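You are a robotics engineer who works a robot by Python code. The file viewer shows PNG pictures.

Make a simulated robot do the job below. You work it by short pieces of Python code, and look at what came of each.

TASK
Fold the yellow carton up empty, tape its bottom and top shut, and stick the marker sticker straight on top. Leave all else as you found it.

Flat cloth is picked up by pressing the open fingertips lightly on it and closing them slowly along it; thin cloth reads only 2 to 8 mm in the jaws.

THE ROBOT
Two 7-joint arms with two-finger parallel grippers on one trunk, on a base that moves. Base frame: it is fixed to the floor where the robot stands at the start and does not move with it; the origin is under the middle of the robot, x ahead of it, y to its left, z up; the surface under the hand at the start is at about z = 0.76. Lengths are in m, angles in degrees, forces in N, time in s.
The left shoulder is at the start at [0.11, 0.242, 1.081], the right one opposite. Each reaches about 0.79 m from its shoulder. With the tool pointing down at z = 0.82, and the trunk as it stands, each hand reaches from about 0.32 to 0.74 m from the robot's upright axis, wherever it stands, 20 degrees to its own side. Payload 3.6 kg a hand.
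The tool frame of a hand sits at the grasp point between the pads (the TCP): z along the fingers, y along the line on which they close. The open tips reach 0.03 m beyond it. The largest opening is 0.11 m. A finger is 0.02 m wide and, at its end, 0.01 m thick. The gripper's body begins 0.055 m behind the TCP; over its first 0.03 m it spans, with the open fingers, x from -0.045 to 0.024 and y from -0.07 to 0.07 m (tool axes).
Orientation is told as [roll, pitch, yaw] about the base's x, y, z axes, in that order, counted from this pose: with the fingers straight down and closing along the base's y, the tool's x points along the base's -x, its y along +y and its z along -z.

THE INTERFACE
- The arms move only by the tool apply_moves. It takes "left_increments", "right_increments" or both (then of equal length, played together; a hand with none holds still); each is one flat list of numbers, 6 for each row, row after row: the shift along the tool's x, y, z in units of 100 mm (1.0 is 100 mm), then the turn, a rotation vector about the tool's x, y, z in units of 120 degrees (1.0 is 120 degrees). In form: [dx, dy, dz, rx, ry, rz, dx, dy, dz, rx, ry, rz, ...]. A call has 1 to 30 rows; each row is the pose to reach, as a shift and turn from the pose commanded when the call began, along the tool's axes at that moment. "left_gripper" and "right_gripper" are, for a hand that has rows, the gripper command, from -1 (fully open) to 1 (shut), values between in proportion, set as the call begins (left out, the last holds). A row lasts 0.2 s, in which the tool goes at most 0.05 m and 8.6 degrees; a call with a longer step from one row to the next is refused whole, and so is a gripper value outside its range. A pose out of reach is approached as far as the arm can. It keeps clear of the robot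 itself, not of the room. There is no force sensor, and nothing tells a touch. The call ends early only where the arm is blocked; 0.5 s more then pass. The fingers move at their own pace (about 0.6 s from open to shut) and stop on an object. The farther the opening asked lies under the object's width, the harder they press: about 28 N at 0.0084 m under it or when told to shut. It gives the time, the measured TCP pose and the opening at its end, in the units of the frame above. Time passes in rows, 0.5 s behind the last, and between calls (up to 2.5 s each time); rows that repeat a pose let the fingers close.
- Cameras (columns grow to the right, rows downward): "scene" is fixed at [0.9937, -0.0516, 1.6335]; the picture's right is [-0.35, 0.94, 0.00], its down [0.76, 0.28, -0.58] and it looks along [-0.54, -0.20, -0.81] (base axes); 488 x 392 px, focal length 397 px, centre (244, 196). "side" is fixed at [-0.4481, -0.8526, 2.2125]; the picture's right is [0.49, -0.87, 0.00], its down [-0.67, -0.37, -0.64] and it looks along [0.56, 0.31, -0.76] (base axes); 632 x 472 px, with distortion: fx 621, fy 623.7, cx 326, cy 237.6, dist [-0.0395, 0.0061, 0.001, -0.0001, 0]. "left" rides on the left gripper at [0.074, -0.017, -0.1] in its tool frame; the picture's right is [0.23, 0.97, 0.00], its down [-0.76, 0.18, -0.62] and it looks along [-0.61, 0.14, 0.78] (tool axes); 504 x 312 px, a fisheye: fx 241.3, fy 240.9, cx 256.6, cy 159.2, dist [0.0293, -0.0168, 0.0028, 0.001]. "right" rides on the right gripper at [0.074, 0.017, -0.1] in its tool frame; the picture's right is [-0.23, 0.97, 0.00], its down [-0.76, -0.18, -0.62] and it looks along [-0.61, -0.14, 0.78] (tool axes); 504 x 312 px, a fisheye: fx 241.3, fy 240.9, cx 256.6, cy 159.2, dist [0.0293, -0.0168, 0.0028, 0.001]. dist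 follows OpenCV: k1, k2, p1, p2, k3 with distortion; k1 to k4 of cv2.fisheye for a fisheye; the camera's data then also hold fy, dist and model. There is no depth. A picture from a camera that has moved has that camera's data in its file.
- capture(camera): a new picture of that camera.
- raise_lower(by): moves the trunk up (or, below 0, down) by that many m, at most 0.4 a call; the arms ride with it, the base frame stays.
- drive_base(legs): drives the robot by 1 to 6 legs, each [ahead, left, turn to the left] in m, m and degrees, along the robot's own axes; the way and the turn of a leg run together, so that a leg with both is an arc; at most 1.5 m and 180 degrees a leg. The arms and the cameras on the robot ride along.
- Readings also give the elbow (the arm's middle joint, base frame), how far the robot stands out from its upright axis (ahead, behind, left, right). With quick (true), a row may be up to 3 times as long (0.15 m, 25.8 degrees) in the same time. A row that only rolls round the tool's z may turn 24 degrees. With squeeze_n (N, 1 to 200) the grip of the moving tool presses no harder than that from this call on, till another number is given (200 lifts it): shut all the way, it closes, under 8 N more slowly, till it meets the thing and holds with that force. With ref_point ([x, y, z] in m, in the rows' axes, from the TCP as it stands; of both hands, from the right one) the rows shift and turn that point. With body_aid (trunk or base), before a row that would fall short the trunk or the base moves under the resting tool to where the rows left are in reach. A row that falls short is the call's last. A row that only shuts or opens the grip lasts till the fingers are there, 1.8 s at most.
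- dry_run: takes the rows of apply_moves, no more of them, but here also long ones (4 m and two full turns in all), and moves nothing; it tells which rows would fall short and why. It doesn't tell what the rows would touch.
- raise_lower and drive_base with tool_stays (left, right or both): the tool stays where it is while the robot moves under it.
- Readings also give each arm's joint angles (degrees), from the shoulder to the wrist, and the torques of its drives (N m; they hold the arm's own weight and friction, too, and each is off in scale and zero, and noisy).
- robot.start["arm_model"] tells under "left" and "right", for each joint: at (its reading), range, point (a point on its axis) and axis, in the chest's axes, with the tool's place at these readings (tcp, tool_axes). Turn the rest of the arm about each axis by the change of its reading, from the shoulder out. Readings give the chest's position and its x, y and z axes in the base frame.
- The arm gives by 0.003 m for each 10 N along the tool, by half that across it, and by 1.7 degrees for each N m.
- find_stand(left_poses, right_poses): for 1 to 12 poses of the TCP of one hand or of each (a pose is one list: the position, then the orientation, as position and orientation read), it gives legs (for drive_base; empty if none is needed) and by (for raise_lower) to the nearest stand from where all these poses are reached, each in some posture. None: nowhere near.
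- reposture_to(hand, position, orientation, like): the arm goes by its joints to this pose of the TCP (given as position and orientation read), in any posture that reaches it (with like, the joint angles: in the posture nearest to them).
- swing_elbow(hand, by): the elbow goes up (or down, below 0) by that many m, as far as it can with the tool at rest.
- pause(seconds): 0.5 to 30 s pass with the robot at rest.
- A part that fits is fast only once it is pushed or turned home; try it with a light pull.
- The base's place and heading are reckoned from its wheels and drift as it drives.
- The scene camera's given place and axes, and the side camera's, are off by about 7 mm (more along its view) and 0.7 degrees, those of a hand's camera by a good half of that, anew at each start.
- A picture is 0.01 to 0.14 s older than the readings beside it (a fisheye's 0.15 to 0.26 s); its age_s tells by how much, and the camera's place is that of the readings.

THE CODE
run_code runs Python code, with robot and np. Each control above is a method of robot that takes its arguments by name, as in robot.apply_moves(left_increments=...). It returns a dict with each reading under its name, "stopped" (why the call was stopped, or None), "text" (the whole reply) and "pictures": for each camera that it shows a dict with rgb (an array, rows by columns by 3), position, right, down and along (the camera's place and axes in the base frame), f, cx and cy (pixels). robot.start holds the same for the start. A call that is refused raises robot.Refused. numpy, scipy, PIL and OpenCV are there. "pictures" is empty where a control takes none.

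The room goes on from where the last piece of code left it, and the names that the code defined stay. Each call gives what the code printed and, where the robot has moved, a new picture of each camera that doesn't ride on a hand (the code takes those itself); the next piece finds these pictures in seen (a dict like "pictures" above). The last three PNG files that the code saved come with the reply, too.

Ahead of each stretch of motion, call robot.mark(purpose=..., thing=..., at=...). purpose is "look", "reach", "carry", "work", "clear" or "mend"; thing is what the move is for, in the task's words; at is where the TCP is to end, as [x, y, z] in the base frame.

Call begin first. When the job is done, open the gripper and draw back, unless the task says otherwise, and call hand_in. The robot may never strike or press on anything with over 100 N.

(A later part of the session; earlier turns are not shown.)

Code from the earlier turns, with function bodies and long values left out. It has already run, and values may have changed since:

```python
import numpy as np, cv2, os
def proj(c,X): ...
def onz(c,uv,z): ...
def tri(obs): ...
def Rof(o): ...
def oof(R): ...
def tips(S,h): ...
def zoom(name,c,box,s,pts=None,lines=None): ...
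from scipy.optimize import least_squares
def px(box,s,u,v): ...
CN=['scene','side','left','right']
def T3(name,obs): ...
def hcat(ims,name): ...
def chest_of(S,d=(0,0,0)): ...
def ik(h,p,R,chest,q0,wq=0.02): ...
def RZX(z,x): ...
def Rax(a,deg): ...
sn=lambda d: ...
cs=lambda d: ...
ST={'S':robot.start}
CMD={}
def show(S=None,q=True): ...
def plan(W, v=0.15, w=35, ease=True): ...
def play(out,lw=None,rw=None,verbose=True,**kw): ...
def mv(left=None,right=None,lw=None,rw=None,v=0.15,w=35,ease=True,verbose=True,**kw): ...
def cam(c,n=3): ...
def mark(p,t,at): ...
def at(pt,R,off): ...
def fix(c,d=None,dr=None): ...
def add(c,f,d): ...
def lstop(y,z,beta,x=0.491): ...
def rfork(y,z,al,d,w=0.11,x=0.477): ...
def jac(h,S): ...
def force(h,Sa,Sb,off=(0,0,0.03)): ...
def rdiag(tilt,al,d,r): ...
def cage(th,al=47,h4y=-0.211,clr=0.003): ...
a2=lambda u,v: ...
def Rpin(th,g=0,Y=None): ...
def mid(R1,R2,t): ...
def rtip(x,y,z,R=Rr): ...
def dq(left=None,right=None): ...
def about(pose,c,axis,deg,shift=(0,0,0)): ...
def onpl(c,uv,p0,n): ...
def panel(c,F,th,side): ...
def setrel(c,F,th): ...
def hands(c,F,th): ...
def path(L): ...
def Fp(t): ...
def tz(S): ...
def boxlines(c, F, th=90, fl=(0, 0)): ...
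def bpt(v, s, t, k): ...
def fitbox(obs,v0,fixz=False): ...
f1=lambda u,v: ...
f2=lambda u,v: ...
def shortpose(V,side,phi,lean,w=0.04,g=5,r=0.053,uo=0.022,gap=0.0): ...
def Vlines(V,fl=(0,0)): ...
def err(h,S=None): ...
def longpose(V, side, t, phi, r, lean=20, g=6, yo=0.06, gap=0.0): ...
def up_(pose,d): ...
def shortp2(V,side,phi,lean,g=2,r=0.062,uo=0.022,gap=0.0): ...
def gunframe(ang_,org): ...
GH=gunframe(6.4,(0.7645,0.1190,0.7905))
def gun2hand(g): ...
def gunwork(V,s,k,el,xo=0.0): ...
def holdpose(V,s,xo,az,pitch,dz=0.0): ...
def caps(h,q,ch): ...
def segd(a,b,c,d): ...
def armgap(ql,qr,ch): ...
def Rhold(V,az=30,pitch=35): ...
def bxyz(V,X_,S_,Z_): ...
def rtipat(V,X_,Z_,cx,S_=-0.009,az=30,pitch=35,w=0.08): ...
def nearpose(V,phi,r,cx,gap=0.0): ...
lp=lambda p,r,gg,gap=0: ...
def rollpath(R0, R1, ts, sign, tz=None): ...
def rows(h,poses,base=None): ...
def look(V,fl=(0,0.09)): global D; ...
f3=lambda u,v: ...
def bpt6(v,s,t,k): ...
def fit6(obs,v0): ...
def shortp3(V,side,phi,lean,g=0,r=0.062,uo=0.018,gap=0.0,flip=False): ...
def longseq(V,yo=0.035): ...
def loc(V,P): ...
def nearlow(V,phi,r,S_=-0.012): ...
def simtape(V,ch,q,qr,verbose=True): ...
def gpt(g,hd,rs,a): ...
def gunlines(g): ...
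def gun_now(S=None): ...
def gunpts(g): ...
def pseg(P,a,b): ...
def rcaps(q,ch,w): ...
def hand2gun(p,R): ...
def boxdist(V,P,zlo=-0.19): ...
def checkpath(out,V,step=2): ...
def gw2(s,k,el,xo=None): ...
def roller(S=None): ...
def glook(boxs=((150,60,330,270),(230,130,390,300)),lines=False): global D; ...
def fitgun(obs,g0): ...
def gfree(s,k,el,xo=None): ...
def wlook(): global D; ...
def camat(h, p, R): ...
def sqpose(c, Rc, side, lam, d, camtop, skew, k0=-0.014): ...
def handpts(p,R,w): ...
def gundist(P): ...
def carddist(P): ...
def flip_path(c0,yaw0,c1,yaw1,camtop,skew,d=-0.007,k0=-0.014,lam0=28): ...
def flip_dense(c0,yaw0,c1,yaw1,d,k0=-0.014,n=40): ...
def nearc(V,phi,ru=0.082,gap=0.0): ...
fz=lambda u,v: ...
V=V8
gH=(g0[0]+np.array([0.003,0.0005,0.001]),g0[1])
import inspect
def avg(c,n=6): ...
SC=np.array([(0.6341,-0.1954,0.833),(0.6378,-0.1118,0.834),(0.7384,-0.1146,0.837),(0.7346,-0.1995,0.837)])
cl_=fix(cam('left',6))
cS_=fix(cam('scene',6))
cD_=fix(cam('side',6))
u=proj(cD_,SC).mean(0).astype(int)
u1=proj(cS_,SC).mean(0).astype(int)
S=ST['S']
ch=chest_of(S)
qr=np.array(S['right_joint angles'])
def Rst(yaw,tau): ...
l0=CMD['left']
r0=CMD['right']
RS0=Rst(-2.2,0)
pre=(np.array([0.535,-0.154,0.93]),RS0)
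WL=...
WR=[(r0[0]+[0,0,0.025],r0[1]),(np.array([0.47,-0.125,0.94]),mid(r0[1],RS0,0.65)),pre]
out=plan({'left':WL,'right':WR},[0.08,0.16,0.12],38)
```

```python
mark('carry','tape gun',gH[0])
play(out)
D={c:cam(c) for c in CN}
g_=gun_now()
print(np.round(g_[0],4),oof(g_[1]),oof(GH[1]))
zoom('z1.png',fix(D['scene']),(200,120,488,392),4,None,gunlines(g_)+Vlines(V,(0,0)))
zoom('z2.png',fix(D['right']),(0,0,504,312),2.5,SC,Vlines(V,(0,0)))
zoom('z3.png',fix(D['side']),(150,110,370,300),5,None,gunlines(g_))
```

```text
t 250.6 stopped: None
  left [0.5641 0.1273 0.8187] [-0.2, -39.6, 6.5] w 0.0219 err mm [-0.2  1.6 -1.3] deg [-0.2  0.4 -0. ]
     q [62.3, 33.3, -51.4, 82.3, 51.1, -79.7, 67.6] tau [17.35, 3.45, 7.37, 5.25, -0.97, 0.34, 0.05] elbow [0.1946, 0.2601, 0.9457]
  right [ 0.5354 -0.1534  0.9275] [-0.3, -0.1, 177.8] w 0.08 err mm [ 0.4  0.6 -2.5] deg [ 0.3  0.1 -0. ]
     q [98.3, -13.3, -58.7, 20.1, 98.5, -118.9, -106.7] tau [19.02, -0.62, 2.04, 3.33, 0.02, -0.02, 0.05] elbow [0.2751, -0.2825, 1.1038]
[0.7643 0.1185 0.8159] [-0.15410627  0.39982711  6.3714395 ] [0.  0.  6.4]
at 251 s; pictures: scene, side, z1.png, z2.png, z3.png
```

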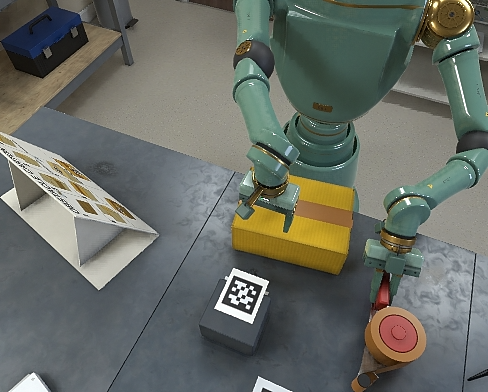

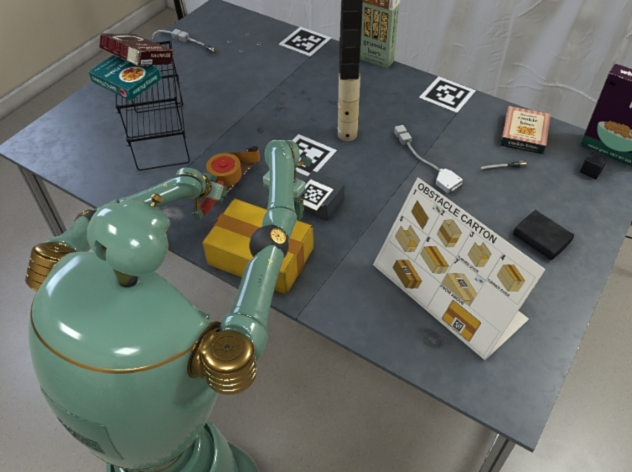

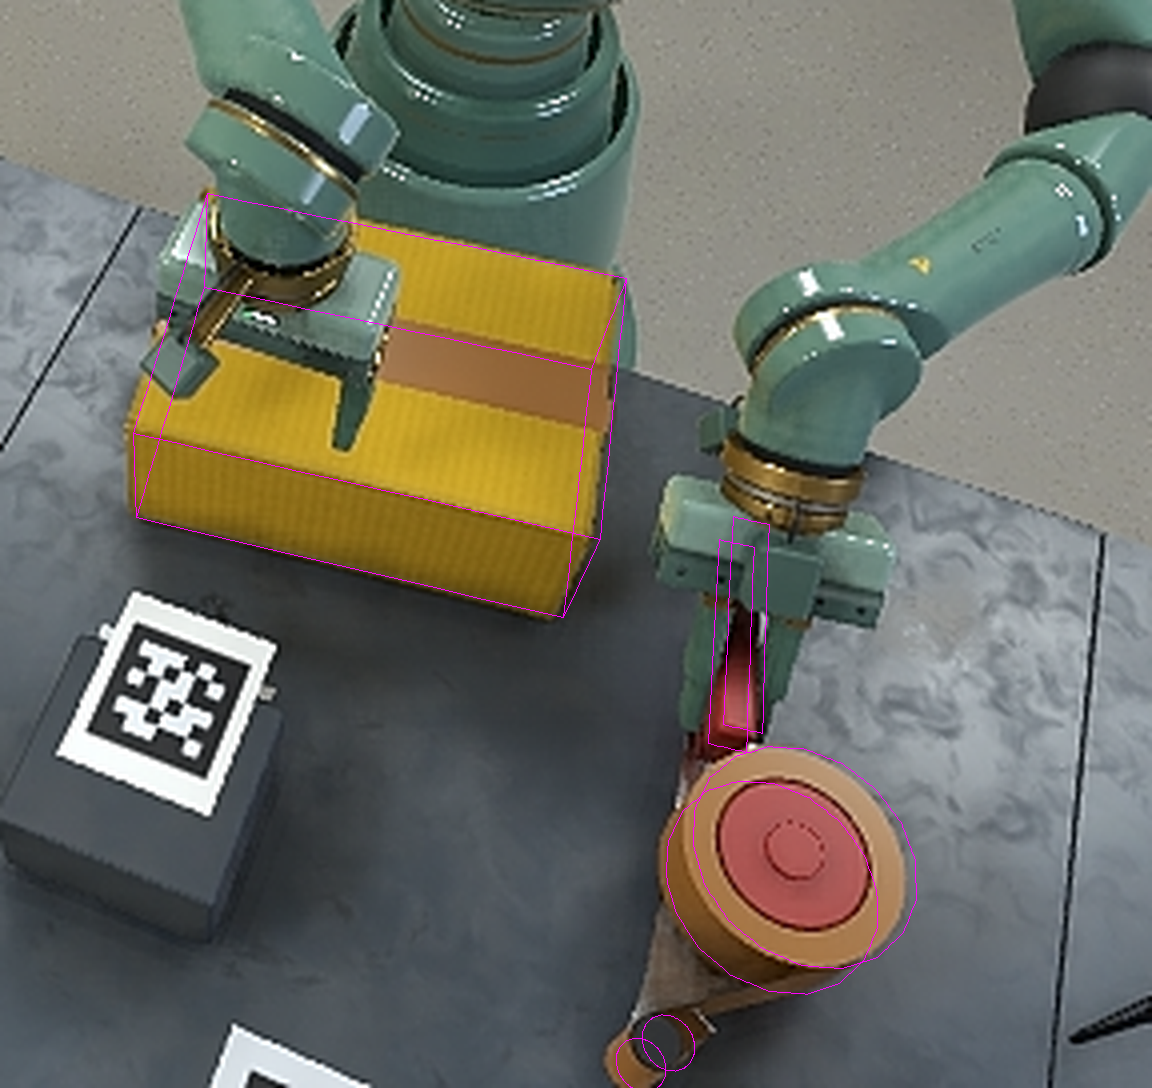

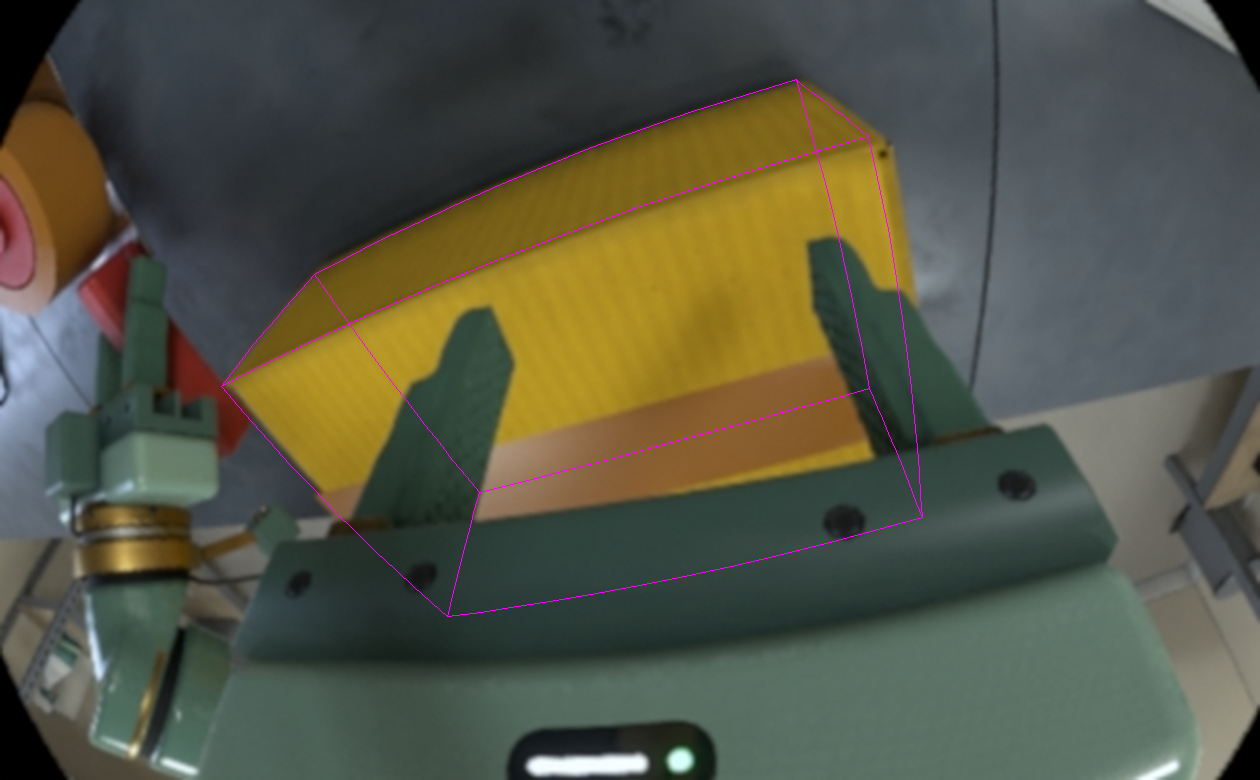

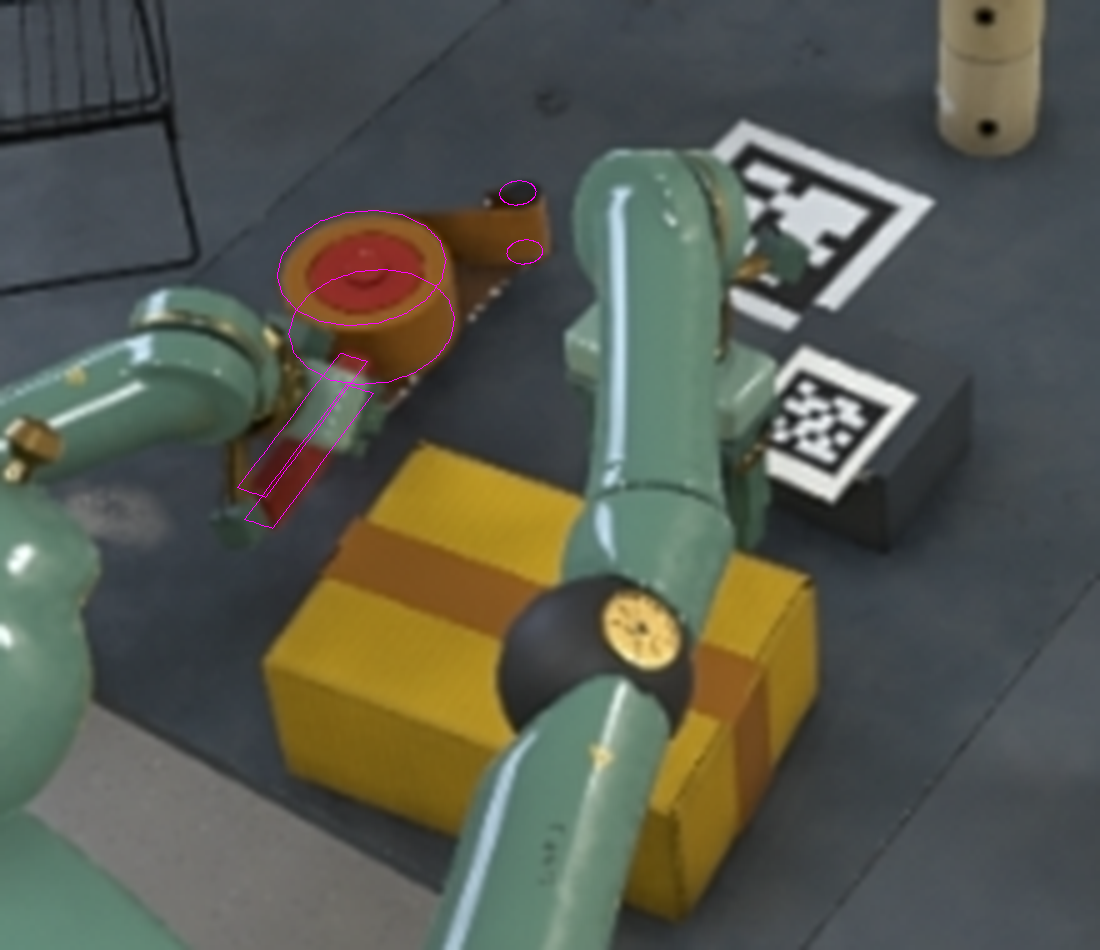

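```python
Sa=ST['S']
mark('carry','tape gun',gH[0])
mv([(gH[0]+[0,0,-0.003],gH[1])],[CMD['right']],rw=0.106,v=0.04)
D={c:cam(c) for c in CN}
g_=gun_now()
print(np.round(g_[0],4),oof(g_[1]),force('left',Sa,ST['S'],[0,0,0]))
hcat([zoom(None,fix(D['scene']),(330,220,460,392),5,None,gunlines(GH)),zoom(None,fix(D['right']),(0,0,130,200),4.3,None,gunlines(GH))],'z1.png')
```

```text
t 251.7 stopped: None
  left [0.5641 0.1277 0.7914] [-0.1, -39.8, 6.4] w 0.0219 err mm [-0.2  2.  -0.6] deg [-0.1  0.2 -0.1]
     q [60.4, 32.4, -52.1, 79.5, 47.6, -75.1, 66.4] tau [15.05, 3.03, 5.91, 4.97, -0.59, 0.39, 0.05] elbow [0.188, 0.2542, 0.9355]
  right [ 0.5353 -0.1533  0.9278] [-0.3, -0.2, 177.8] w 0.1058 err mm [ 0.3  0.7 -2.2] deg [ 0.3  0.2 -0. ]
     q [98.5, -13.5, -58.7, 19.5, 98.4, -118.7, -107.1] tau [18.66, -0.67, 2.04, 2.76, 0.01, -0.01, 0.01] elbow [0.2745, -0.2773, 1.102]
[0.7643 0.1187 0.7893] [-0.0768288   0.1999569   6.33572087] [ 0.2 -1.2 -3.7]
at 252 s; pictures: scene, side, z1.png
```

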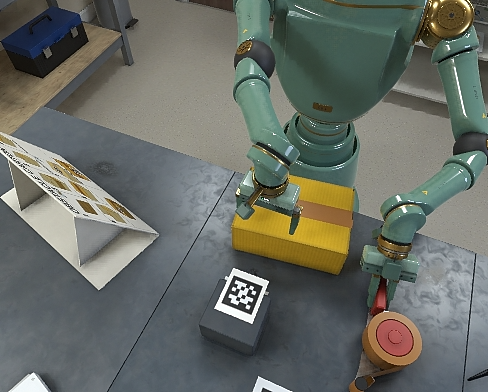

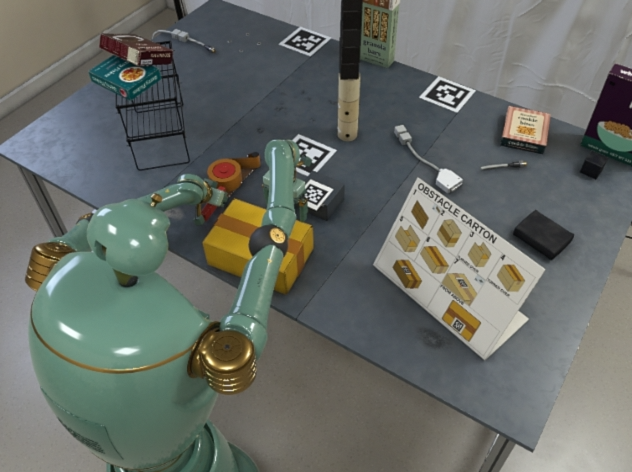

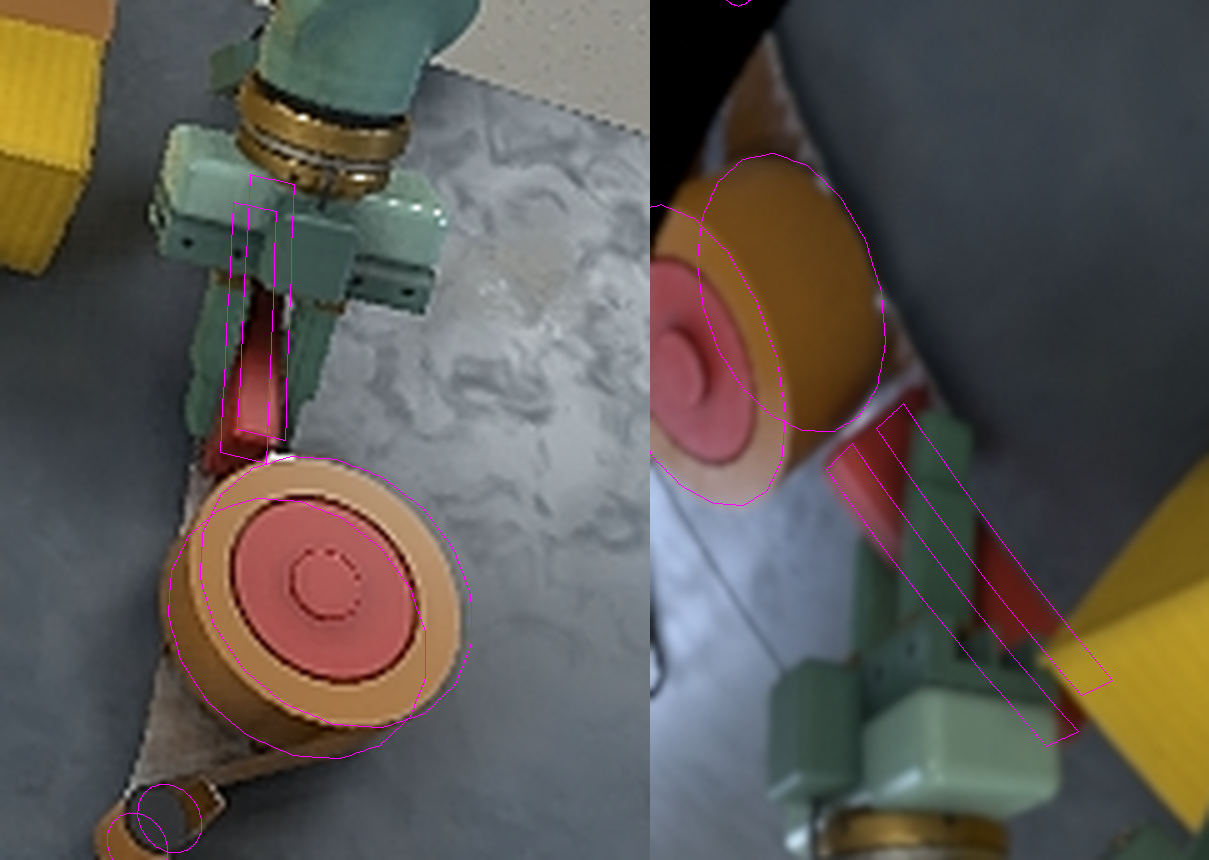

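```python
l0=CMD['left']
RP=Rof([20,-36,-32])
pk=(np.array([0.39,0.18,0.92]),RP)
WL=[(l0[0]-0.06*l0[1][:,2],l0[1]),(np.array([0.46,0.14,0.895]),mid(l0[1],RP,0.4)),pk]
print(dq(WL))
o=plan({'left':WL},[0.12,0.2,0.2],38)
for p,R in o['left']: print(np.round(p,3),round(boxdist(V,handpts(p,R,0.06)),3),end=' | ')
if 'every row' in dq(WL):
    mark('clear','tape gun',pk[0])
    play({'left':[CMD['left']]},lw=0.06)
    play(o)
D={c:cam(c) for c in CN}
zoom('z1.png',fix(D['scene']),(200,120,488,392),4,None,gunlines(GH)+Vlines(V,(0,0)))
zoom('z2.png',fix(D['left']),(0,0,504,312),2.5,SC,Vlines(V,(0,0)))
```

```text
every row is in reach
[0.56  0.124 0.799] 0.027 | [0.548 0.122 0.814] 0.026 | [0.531 0.121 0.832] 0.027 | [0.51  0.124 0.854] 0.037 | [0.482 0.132 0.88 ] 0.058 | [0.455 0.142 0.898] 0.073 | [0.429 0.155 0.91 ] 0.09 | [0.403 0.171 0.918] 0.11 | [0.39 0.18 0.92] 0.12 | t 253.0 stopped: None
  left [0.5631 0.1285 0.7908] [0.0, -39.8, 6.8] w 0.0601 err mm [-1.2  2.8 -1.2] deg [-0.   0.2  0.4]
     q [60.2, 32.2, -52.1, 79.5, 47.1, -75.3, 67.2] tau [14.21, 2.65, 5.71, 4.17, -0.4, 0.23, 0.07] elbow [0.1892, 0.2553, 0.9348]
  right [ 0.5351 -0.1535  0.9277] [-0.3, -0.2, 177.8] w 0.1058 err mm [ 0.1  0.5 -2.3] deg [ 0.3  0.2 -0. ]
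     q [98.4, -13.5, -58.7, 19.5, 98.4, -118.7, -107.1] tau [19.15, -0.66, 2.16, 2.94, 0.04, -0.05, 0.03] elbow [0.2745, -0.2773, 1.102]
t 255.3 stopped: None
  left [0.3898 0.1808 0.9178] [19.9, -35.5, -31.8] w 0.0601 err mm [-0.2  0.8 -2.2] deg [0.2 0.5 0.1]
     q [53.9, 70.0, -44.8, 130.6, 70.8, -88.2, 55.8] tau [8.28, 6.85, 6.23, 1.16, -0.51, -0.01, 0.01] elbow [0.0725, 0.3895, 1.0279]
  right [ 0.5351 -0.1536  0.9276] [-0.3, -0.2, 177.8] w 0.1058 err mm [ 0.1  0.4 -2.4] deg [ 0.3  0.2 -0. ]
     q [98.4, -13.3, -58.7, 20.2, 98.6, -119.1, -106.6] tau [19.03, -0.22, 2.14, 3.16, 0.03, -0.1, 0.04] elbow [0.2737, -0.2814, 1.1025]
at 255 s; pictures: scene, side, z1.png, z2.png
```

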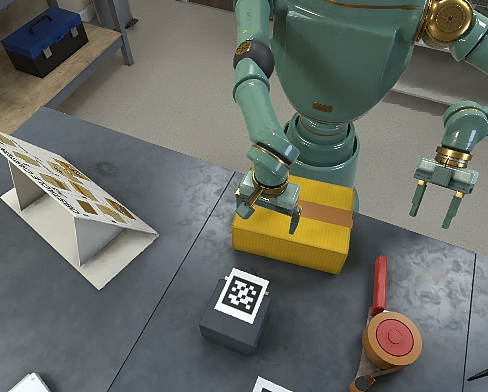

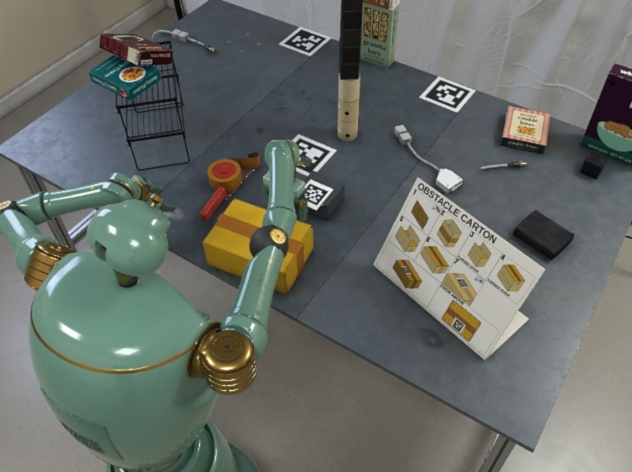

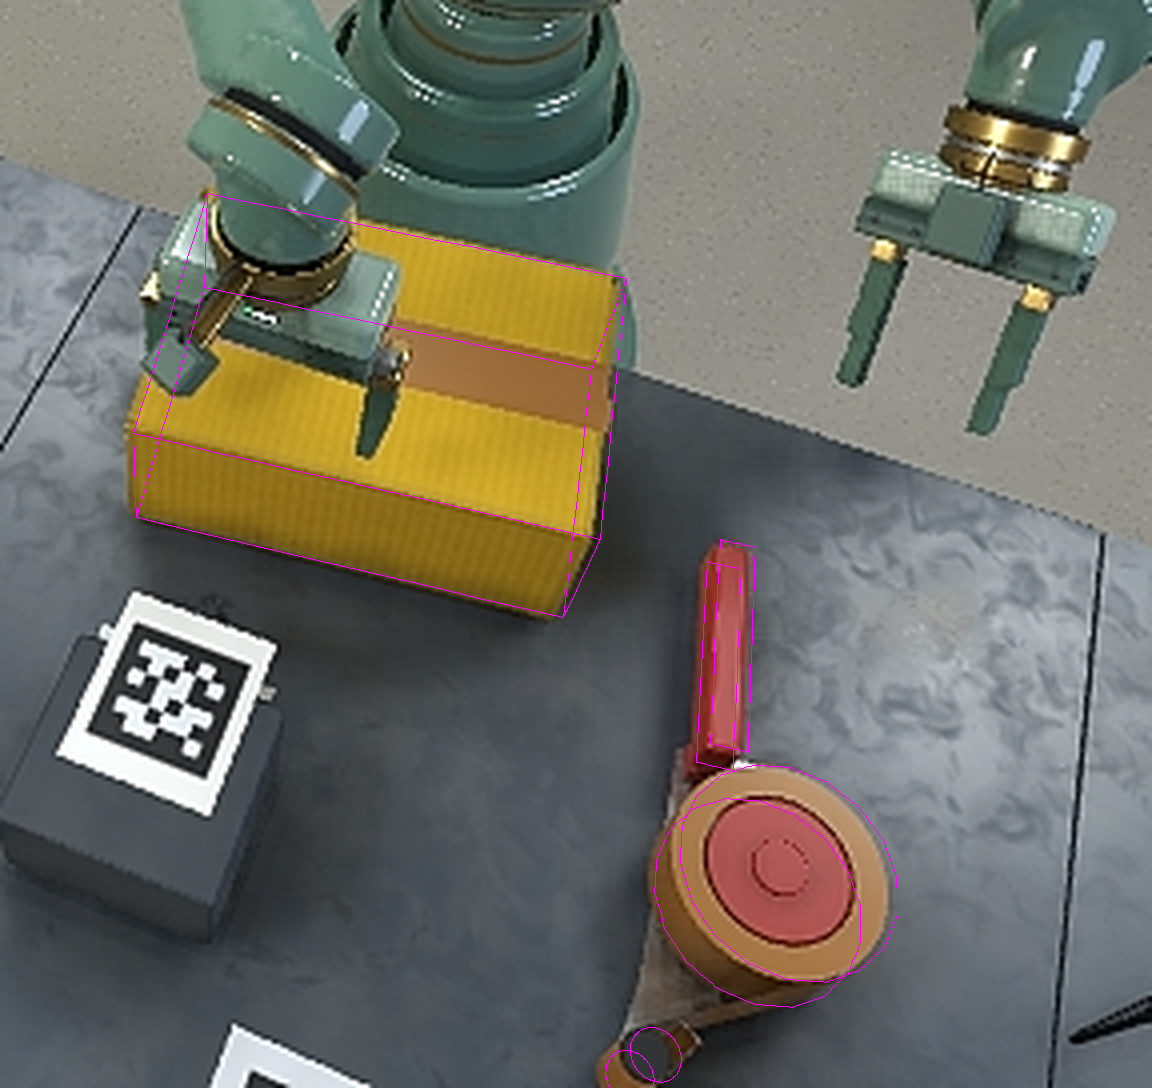

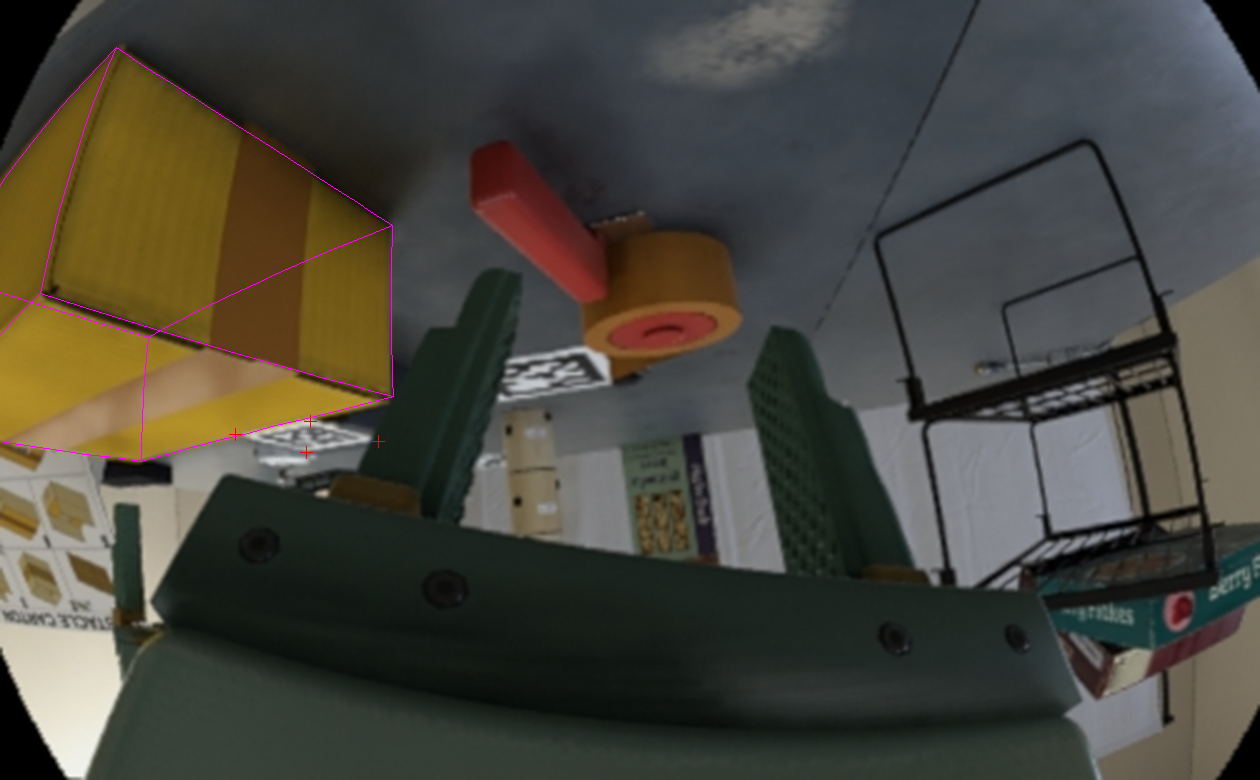

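```python
dxb=np.array([0.12,0.001,0])
RS1=Rst(5.6-90,0)
pg=np.array([0.647,-0.154,0.859]); pp=bxyz(V,0.044,0.04,0.03)
print(pp)
print(dq(None,[(pg-dxb,RS0),(pg-dxb+[-0.02,0,0.05],RS0),((pg+pp)/2-dxb+[0,0,0.05],mid(RS0,RS1,0.5)),(pp-dxb+[0,0,0.03],RS1),(pp-dxb,RS1),(pp-dxb+[0,-0.08,0],RS1)]))
S=ST['S']; ch=chest_of(S); q=np.array(S['right_joint angles']); ql=np.array(S['left_joint angles'])
for P_,R_ in ((pg,RS0),((pg+pp)/2+[0,0,0.05],mid(RS0,RS1,0.5)),(pp,RS1)):
    q,e,ea=ik('right',P_-dxb,R_,ch,q); print('   ',np.round(q).astype(int),round(e,1),armgap(ql,q,ch)[0])
```

```text
[ 0.49162429 -0.0609662   0.891     ]
every row is in reach
    [  89   -9  -62   29   94 -113 -106] 0.0 (np.float64(0.261), 'body', 'body')
    [  98    0  -80   63  121 -119  -34] 0.0 (np.float64(0.203), 'body', 'body')
    [ 100   -1  -91   77  121 -107   18] 0.0 (np.float64(0.135), 'body', 'wrist')
at 255 s; pictures: scene, side
```

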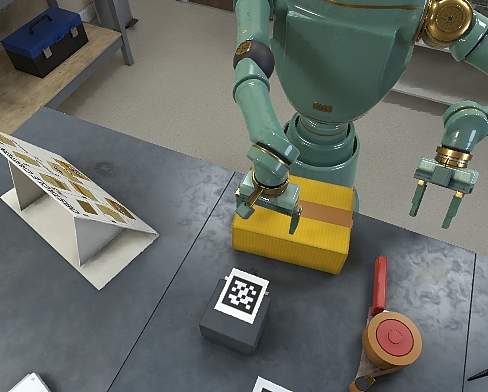

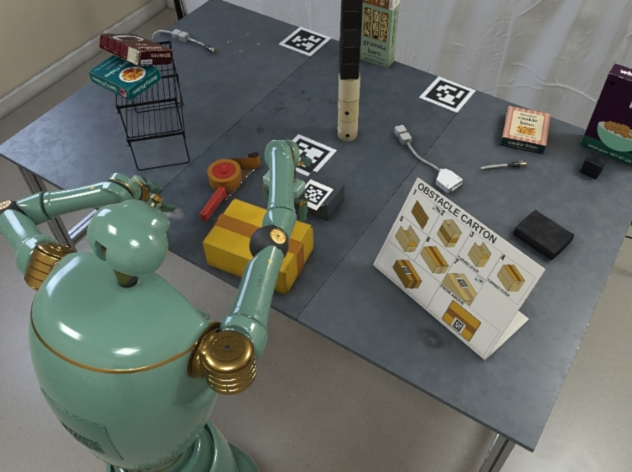

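```python
Dpre={c:cam(c) for c in CN}; Spre=ST['S']; CMDpre=dict(CMD)
mark('reach','marker sticker',[0.647,-0.154,0.859])
S=robot.drive_base(legs=[[0.112,0,0]]); ST['S']=S; print(S['stopped'],S['robot x, y, heading'],Spre['robot x, y, heading']); 
b0=np.array(Spre['robot x, y, heading']); b1=np.array(S['robot x, y, heading']); Rz=Rax([0,0,1],b1[2]-b0[2])
for h in ('left','right'):
    p,R=CMDpre[h]; CMD[h]=(Rz@(p-np.r_[b0[:2],0])+np.r_[b1[:2],0],Rz@R)
show()
D={c:cam(c) for c in CN}
T=tips(S,'left')+tips(S,'right')
zoom('z1.png',fix(D['scene']),(200,160,488,392),4,np.r_[SC,T])
zoom('z2.png',fix(D['right']),(0,0,504,312),2.5,np.r_[SC,T],Vlines(V,(0,0)))
zoom('z3.png',fix(D['left']),(0,0,504,312),2.5,np.r_[SC,T],Vlines(V,(0,0)))
```

```text
None [-0.0101, -0.1365, 0.7] [-0.1249, -0.1367, 0.5]
t 257.4 stopped: None
  left [0.4999 0.1835 0.9186] [19.8, -35.6, -31.7] w 0.0601 err mm [-3.8  1.5 -1.4] deg [ 0.1  0.4 -0. ]
     q [54.0, 69.9, -44.8, 130.7, 70.9, -88.4, 55.9] tau [8.32, 7.1, 6.38, 1.58, -0.44, 0.06, 0.08] elbow [0.1821, 0.3931, 1.0287]
  right [ 0.6476 -0.1519  0.9282] [-0.3, -0.2, 177.9] w 0.1058 err mm [-2.3 -0.4 -1.8] deg [ 0.3  0.2 -0.1]
     q [98.4, -13.3, -58.6, 20.1, 98.6, -119.1, -106.6] tau [19.16, -0.17, 2.22, 2.74, 0.02, -0.07, 0.03] elbow [0.387, -0.2784, 1.1041]
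at 257 s; pictures: scene, side, z1.png, z2.png, z3.png
```

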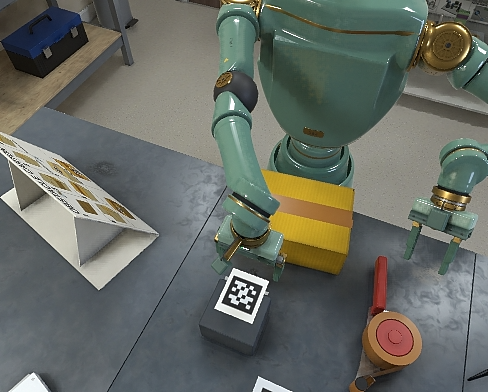

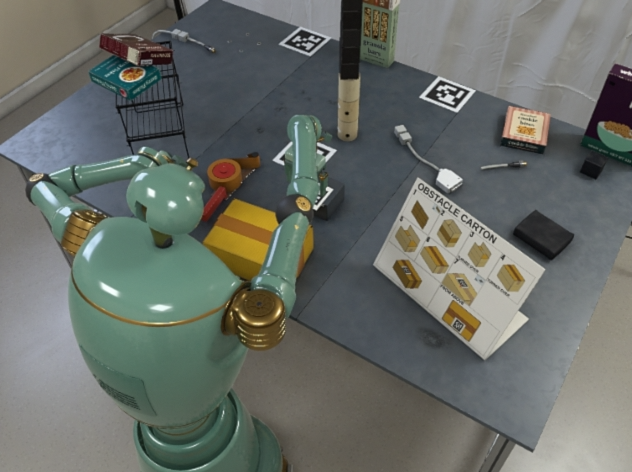

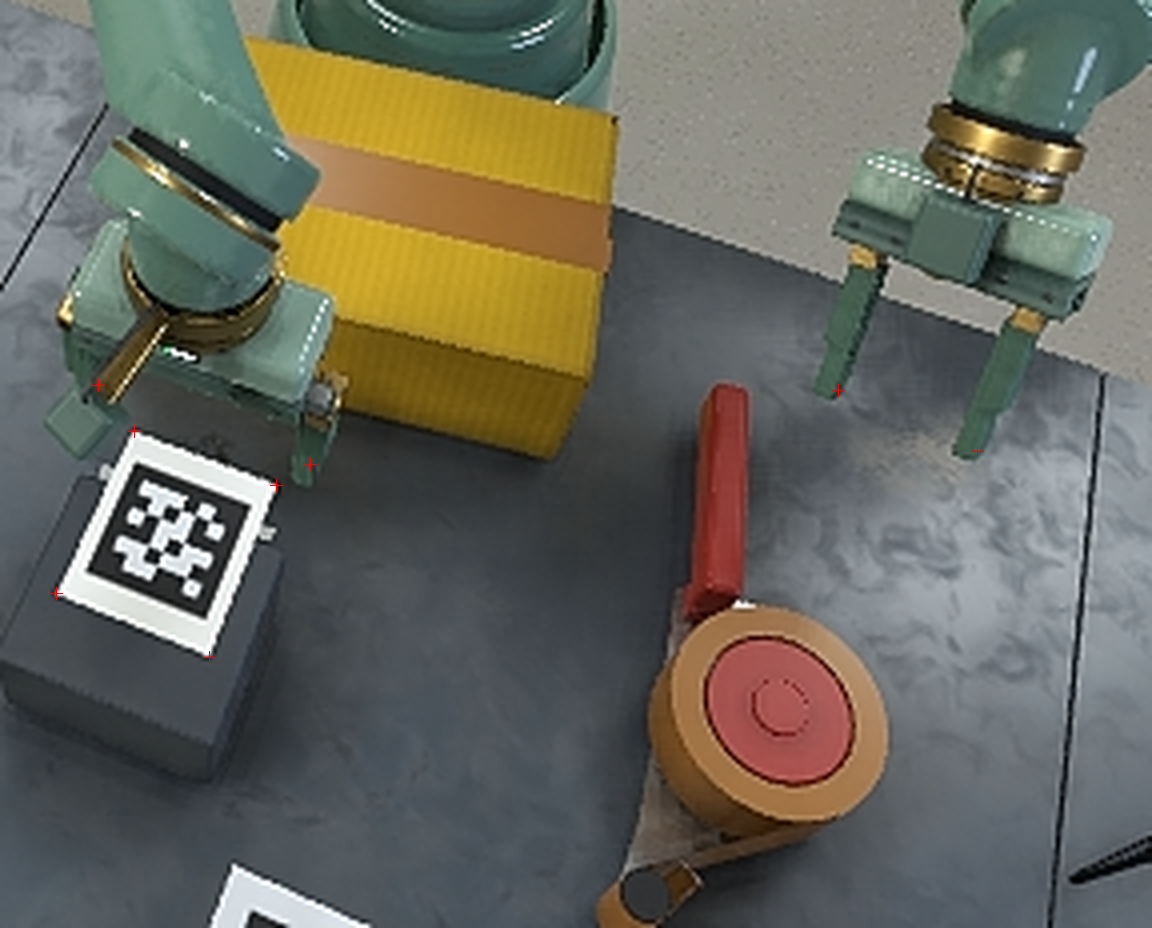

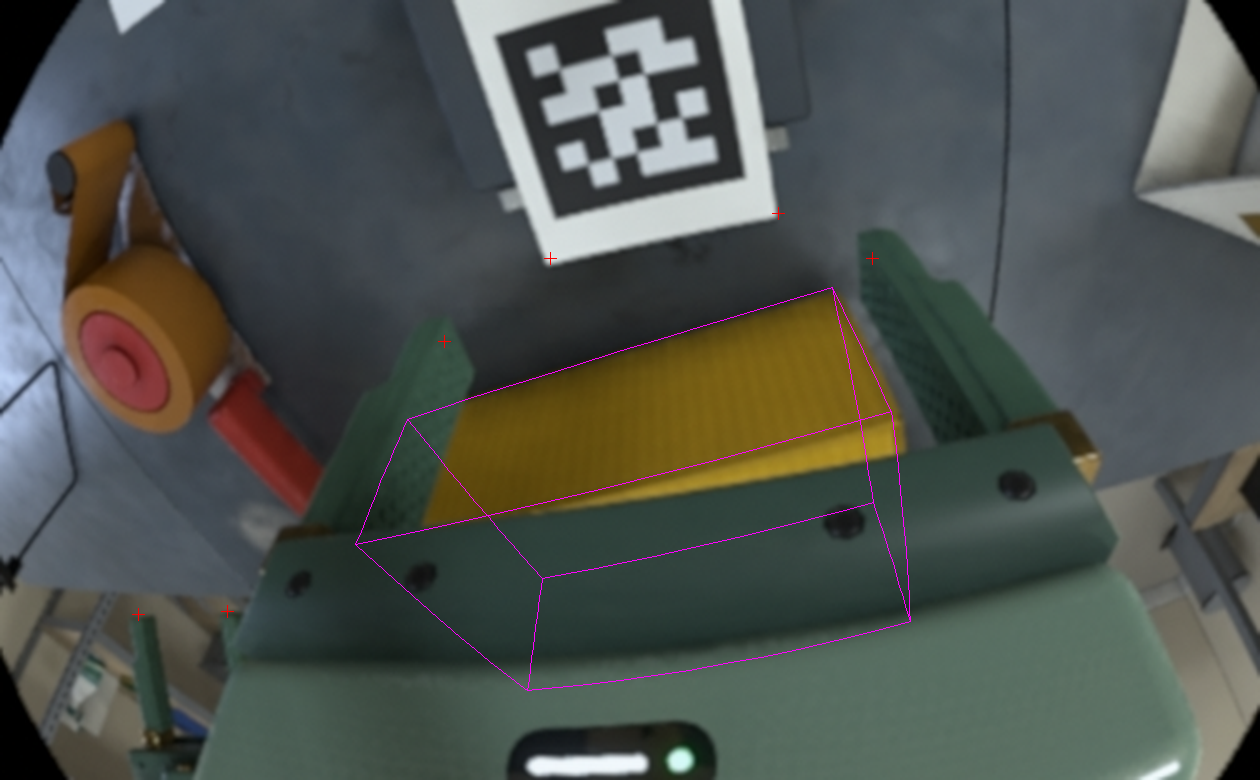

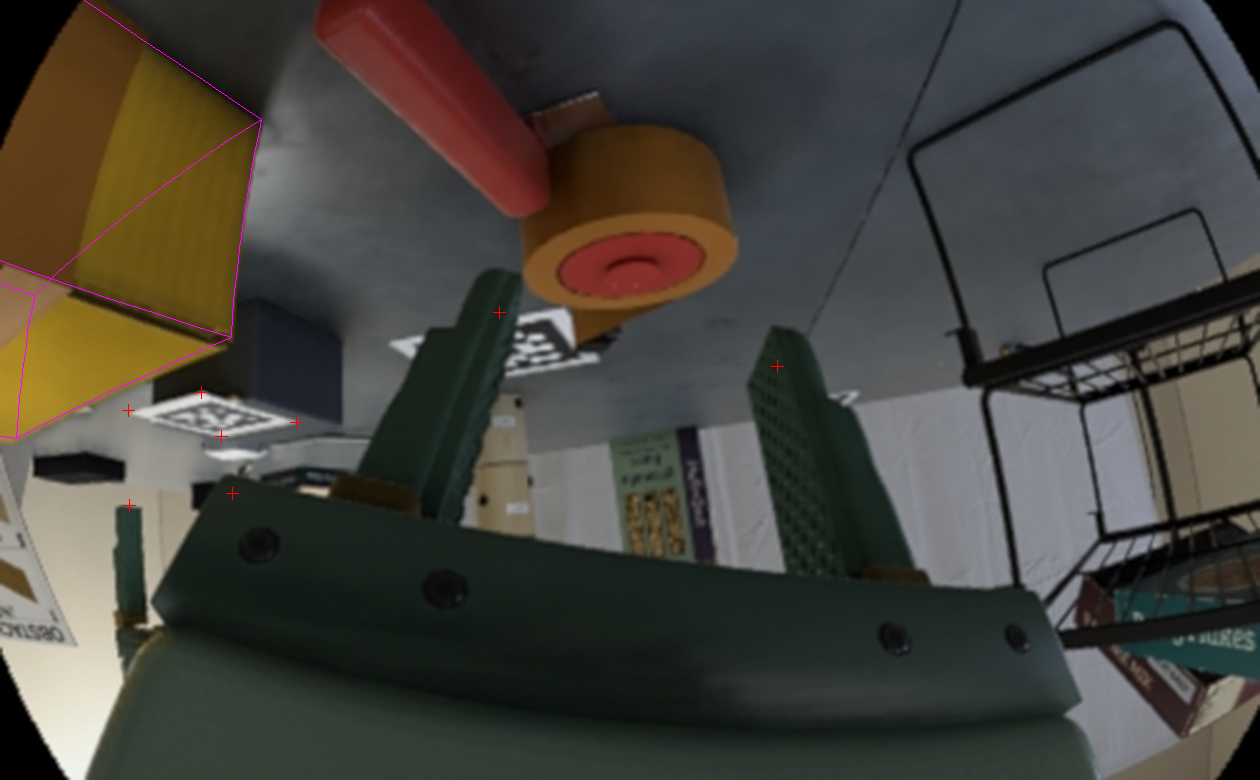

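```python
S=ST['S']
CMD['right']=(np.array(S['right_position'])-np.array([0.1,0.4,-2.4])*1e-3,CMD['right'][1])
CMD['left']=(np.array(S['left_position'])-np.array([-0.2,0.8,-2.2])*1e-3,CMD['left'][1])
D={c:cam(c,6) for c in CN}
zoom('z1.png',fix(D['right']),(170,0,340,120),8)
zoom('z2.png',fix(D['left']),(40,140,140,190),12)
zoom('z3.png',fix(D['scene']),(205,255,285,335),12)
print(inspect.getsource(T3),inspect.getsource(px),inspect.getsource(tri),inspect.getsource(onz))
```

```text
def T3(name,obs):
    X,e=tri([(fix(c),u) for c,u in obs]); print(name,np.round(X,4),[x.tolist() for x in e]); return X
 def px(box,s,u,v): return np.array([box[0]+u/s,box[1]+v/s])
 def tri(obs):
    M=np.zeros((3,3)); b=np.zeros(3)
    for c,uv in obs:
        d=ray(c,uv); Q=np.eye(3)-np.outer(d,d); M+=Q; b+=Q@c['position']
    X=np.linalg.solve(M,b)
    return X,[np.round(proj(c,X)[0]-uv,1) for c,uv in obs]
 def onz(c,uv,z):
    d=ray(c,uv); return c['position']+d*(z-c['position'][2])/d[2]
at 257 s; pictures: z1.png, z2.png, z3.png
```

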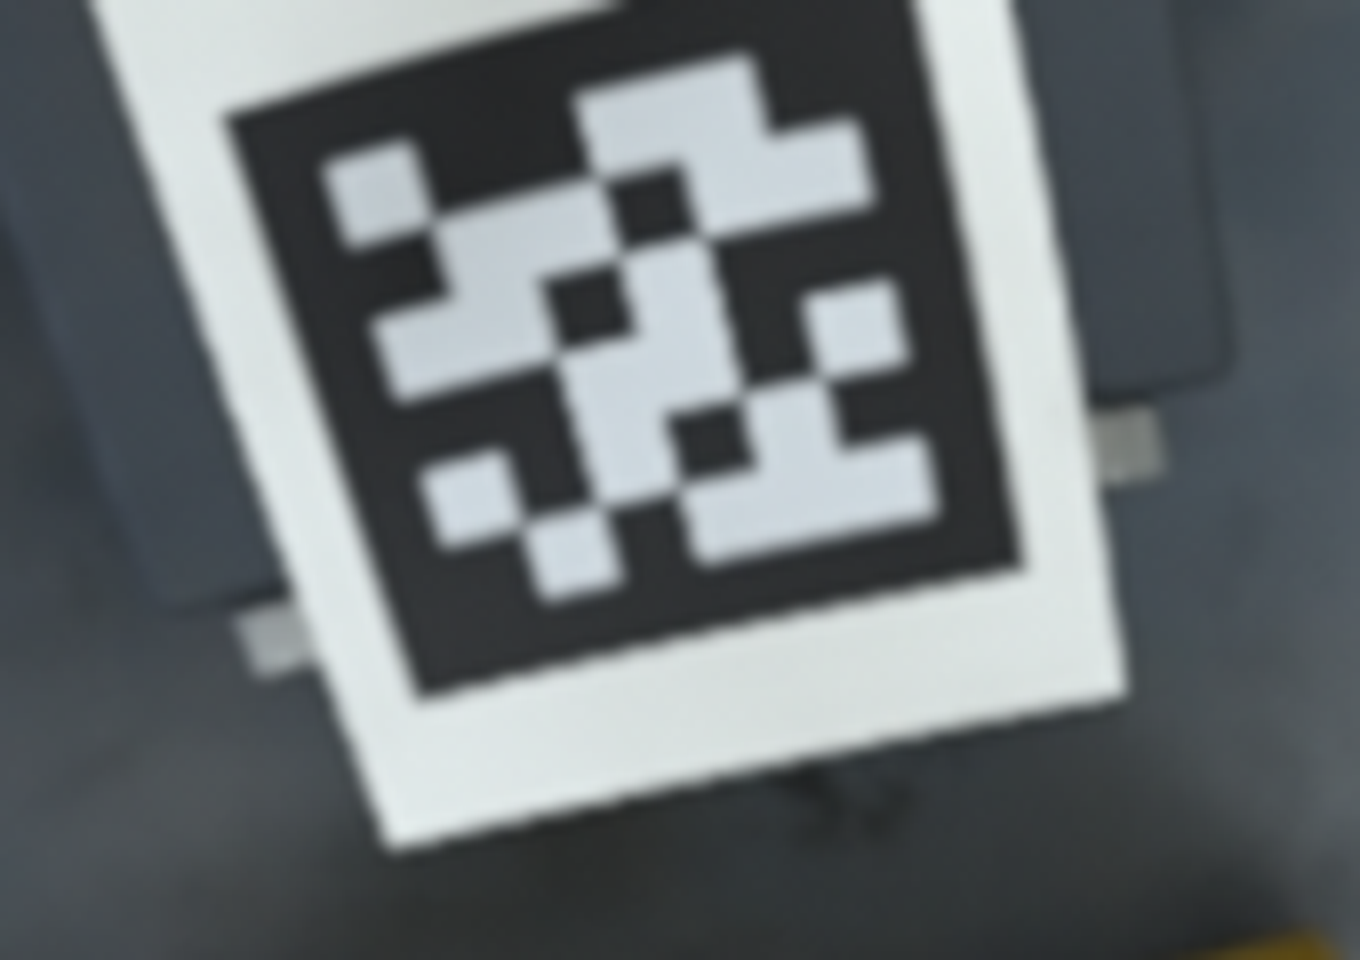

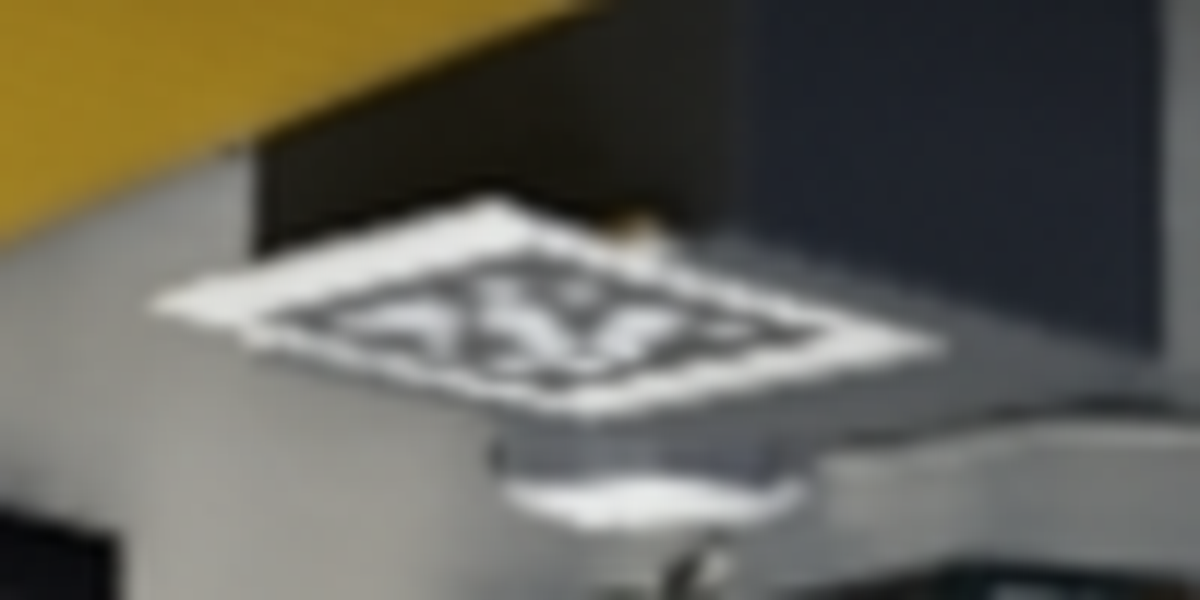

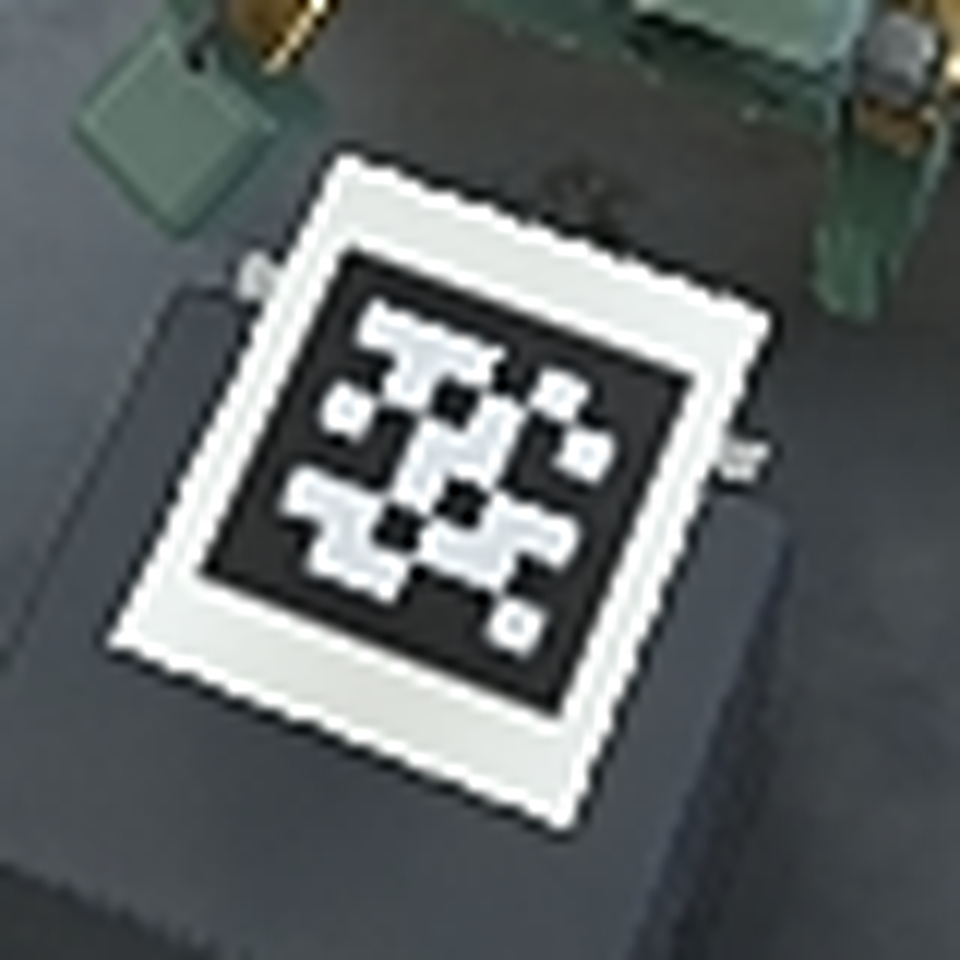

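```python
R_=lambda u,v:(D['right'],px((170,0),8,u,v)); L_=lambda u,v:(D['left'],px((40,140),12,u,v)); S_=lambda u,v:(D['scene'],px((205,255),12,u,v))
# sticker frame: u along its length (away from free end), v to its left
def stk(m,u,v): return np.array(m[:3])+u*np.array([cs(m[3]),sn(m[3]),0])+v*np.array([-sn(m[3]),cs(m[3]),0])
ob=[(R_(388,856),(0,1,0)),(R_(1131,695),(0,-1,0)),(R_(417,703),(0,1,1)),(R_(1027,570),(0,-1,1)),(R_(221,116),(1,1,1)),
    (L_(495,195),(0,1,0)),(L_(140,303),(0,-1,0)),(L_(955,345),(1,1,0)),(L_(575,418),(1,-1,0)),
    (S_(335,150),(0,-1,0)),(S_(773,313),(0,1,0)),(S_(570,835),(1,1,0)),(S_(103,642),(1,-1,0)),(S_(346,245),(0,-1,1)),(S_(698,377),(0,1,1)),(S_(556,718),(1,1,1)),(S_(197,573),(1,-1,1))]
def res_(m):
    r=[]
    for (c_,uv_),(a_,b_,k_) in ob:
        Ls_,Ws_=(m[6],m[6]) if k_ else (m[4],m[5])
        P_=stk(m,m[4]/2+(a_-0.5)*Ls_,b_*Ws_/2)
        if c_['name']=='scene': P_=P_+np.r_[m[7:9],0]
        r.append(proj(fix(c_),P_)[0]-uv_)
    return np.r_[np.concatenate(r),m[7:9]*100]
s_=least_squares(res_,[0.636,-0.154,0.834,-2,0.1,0.084,0.067,0,0],x_scale=[.01,.01,.01,1,.01,.01,.01,.01,.01]); MS=s_.x
print(np.round(MS,4),np.round(s_.fun,1))
for uv_ in ((255,682),(1168,472),(232,618),(1155,403)):
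    print(np.round(onz(fix(D['right']),R_(*uv_)[1],MS[2]-0.002),4))
```

```text
[ 6.346e-01 -1.520e-01  8.356e-01 -1.638e+00  1.002e-01  8.570e-02
  6.680e-02  1.500e-03 -2.100e-03] [-0.7 -0.4  0.3  0.3 -0.  -0.  -0.2  0.2  0.1 -0.3 -0.7  1.2 -0.5  0.2
 -0.6 -0.9  1.1 -1.1 -0.1 -0.1  0.1 -0.   0.2 -0.3  0.3  0.2 -0.  -0.
 -0.4 -0.1  0.   0.1 -0.1  0.3  0.1 -0.2]
[ 0.6592 -0.102   0.8336]
[ 0.6575 -0.203   0.8336]
[ 0.6671 -0.1023  0.8336]
[ 0.6652 -0.2029  0.8336]
at 257 s; pictures: none, as the robot has not moved
```

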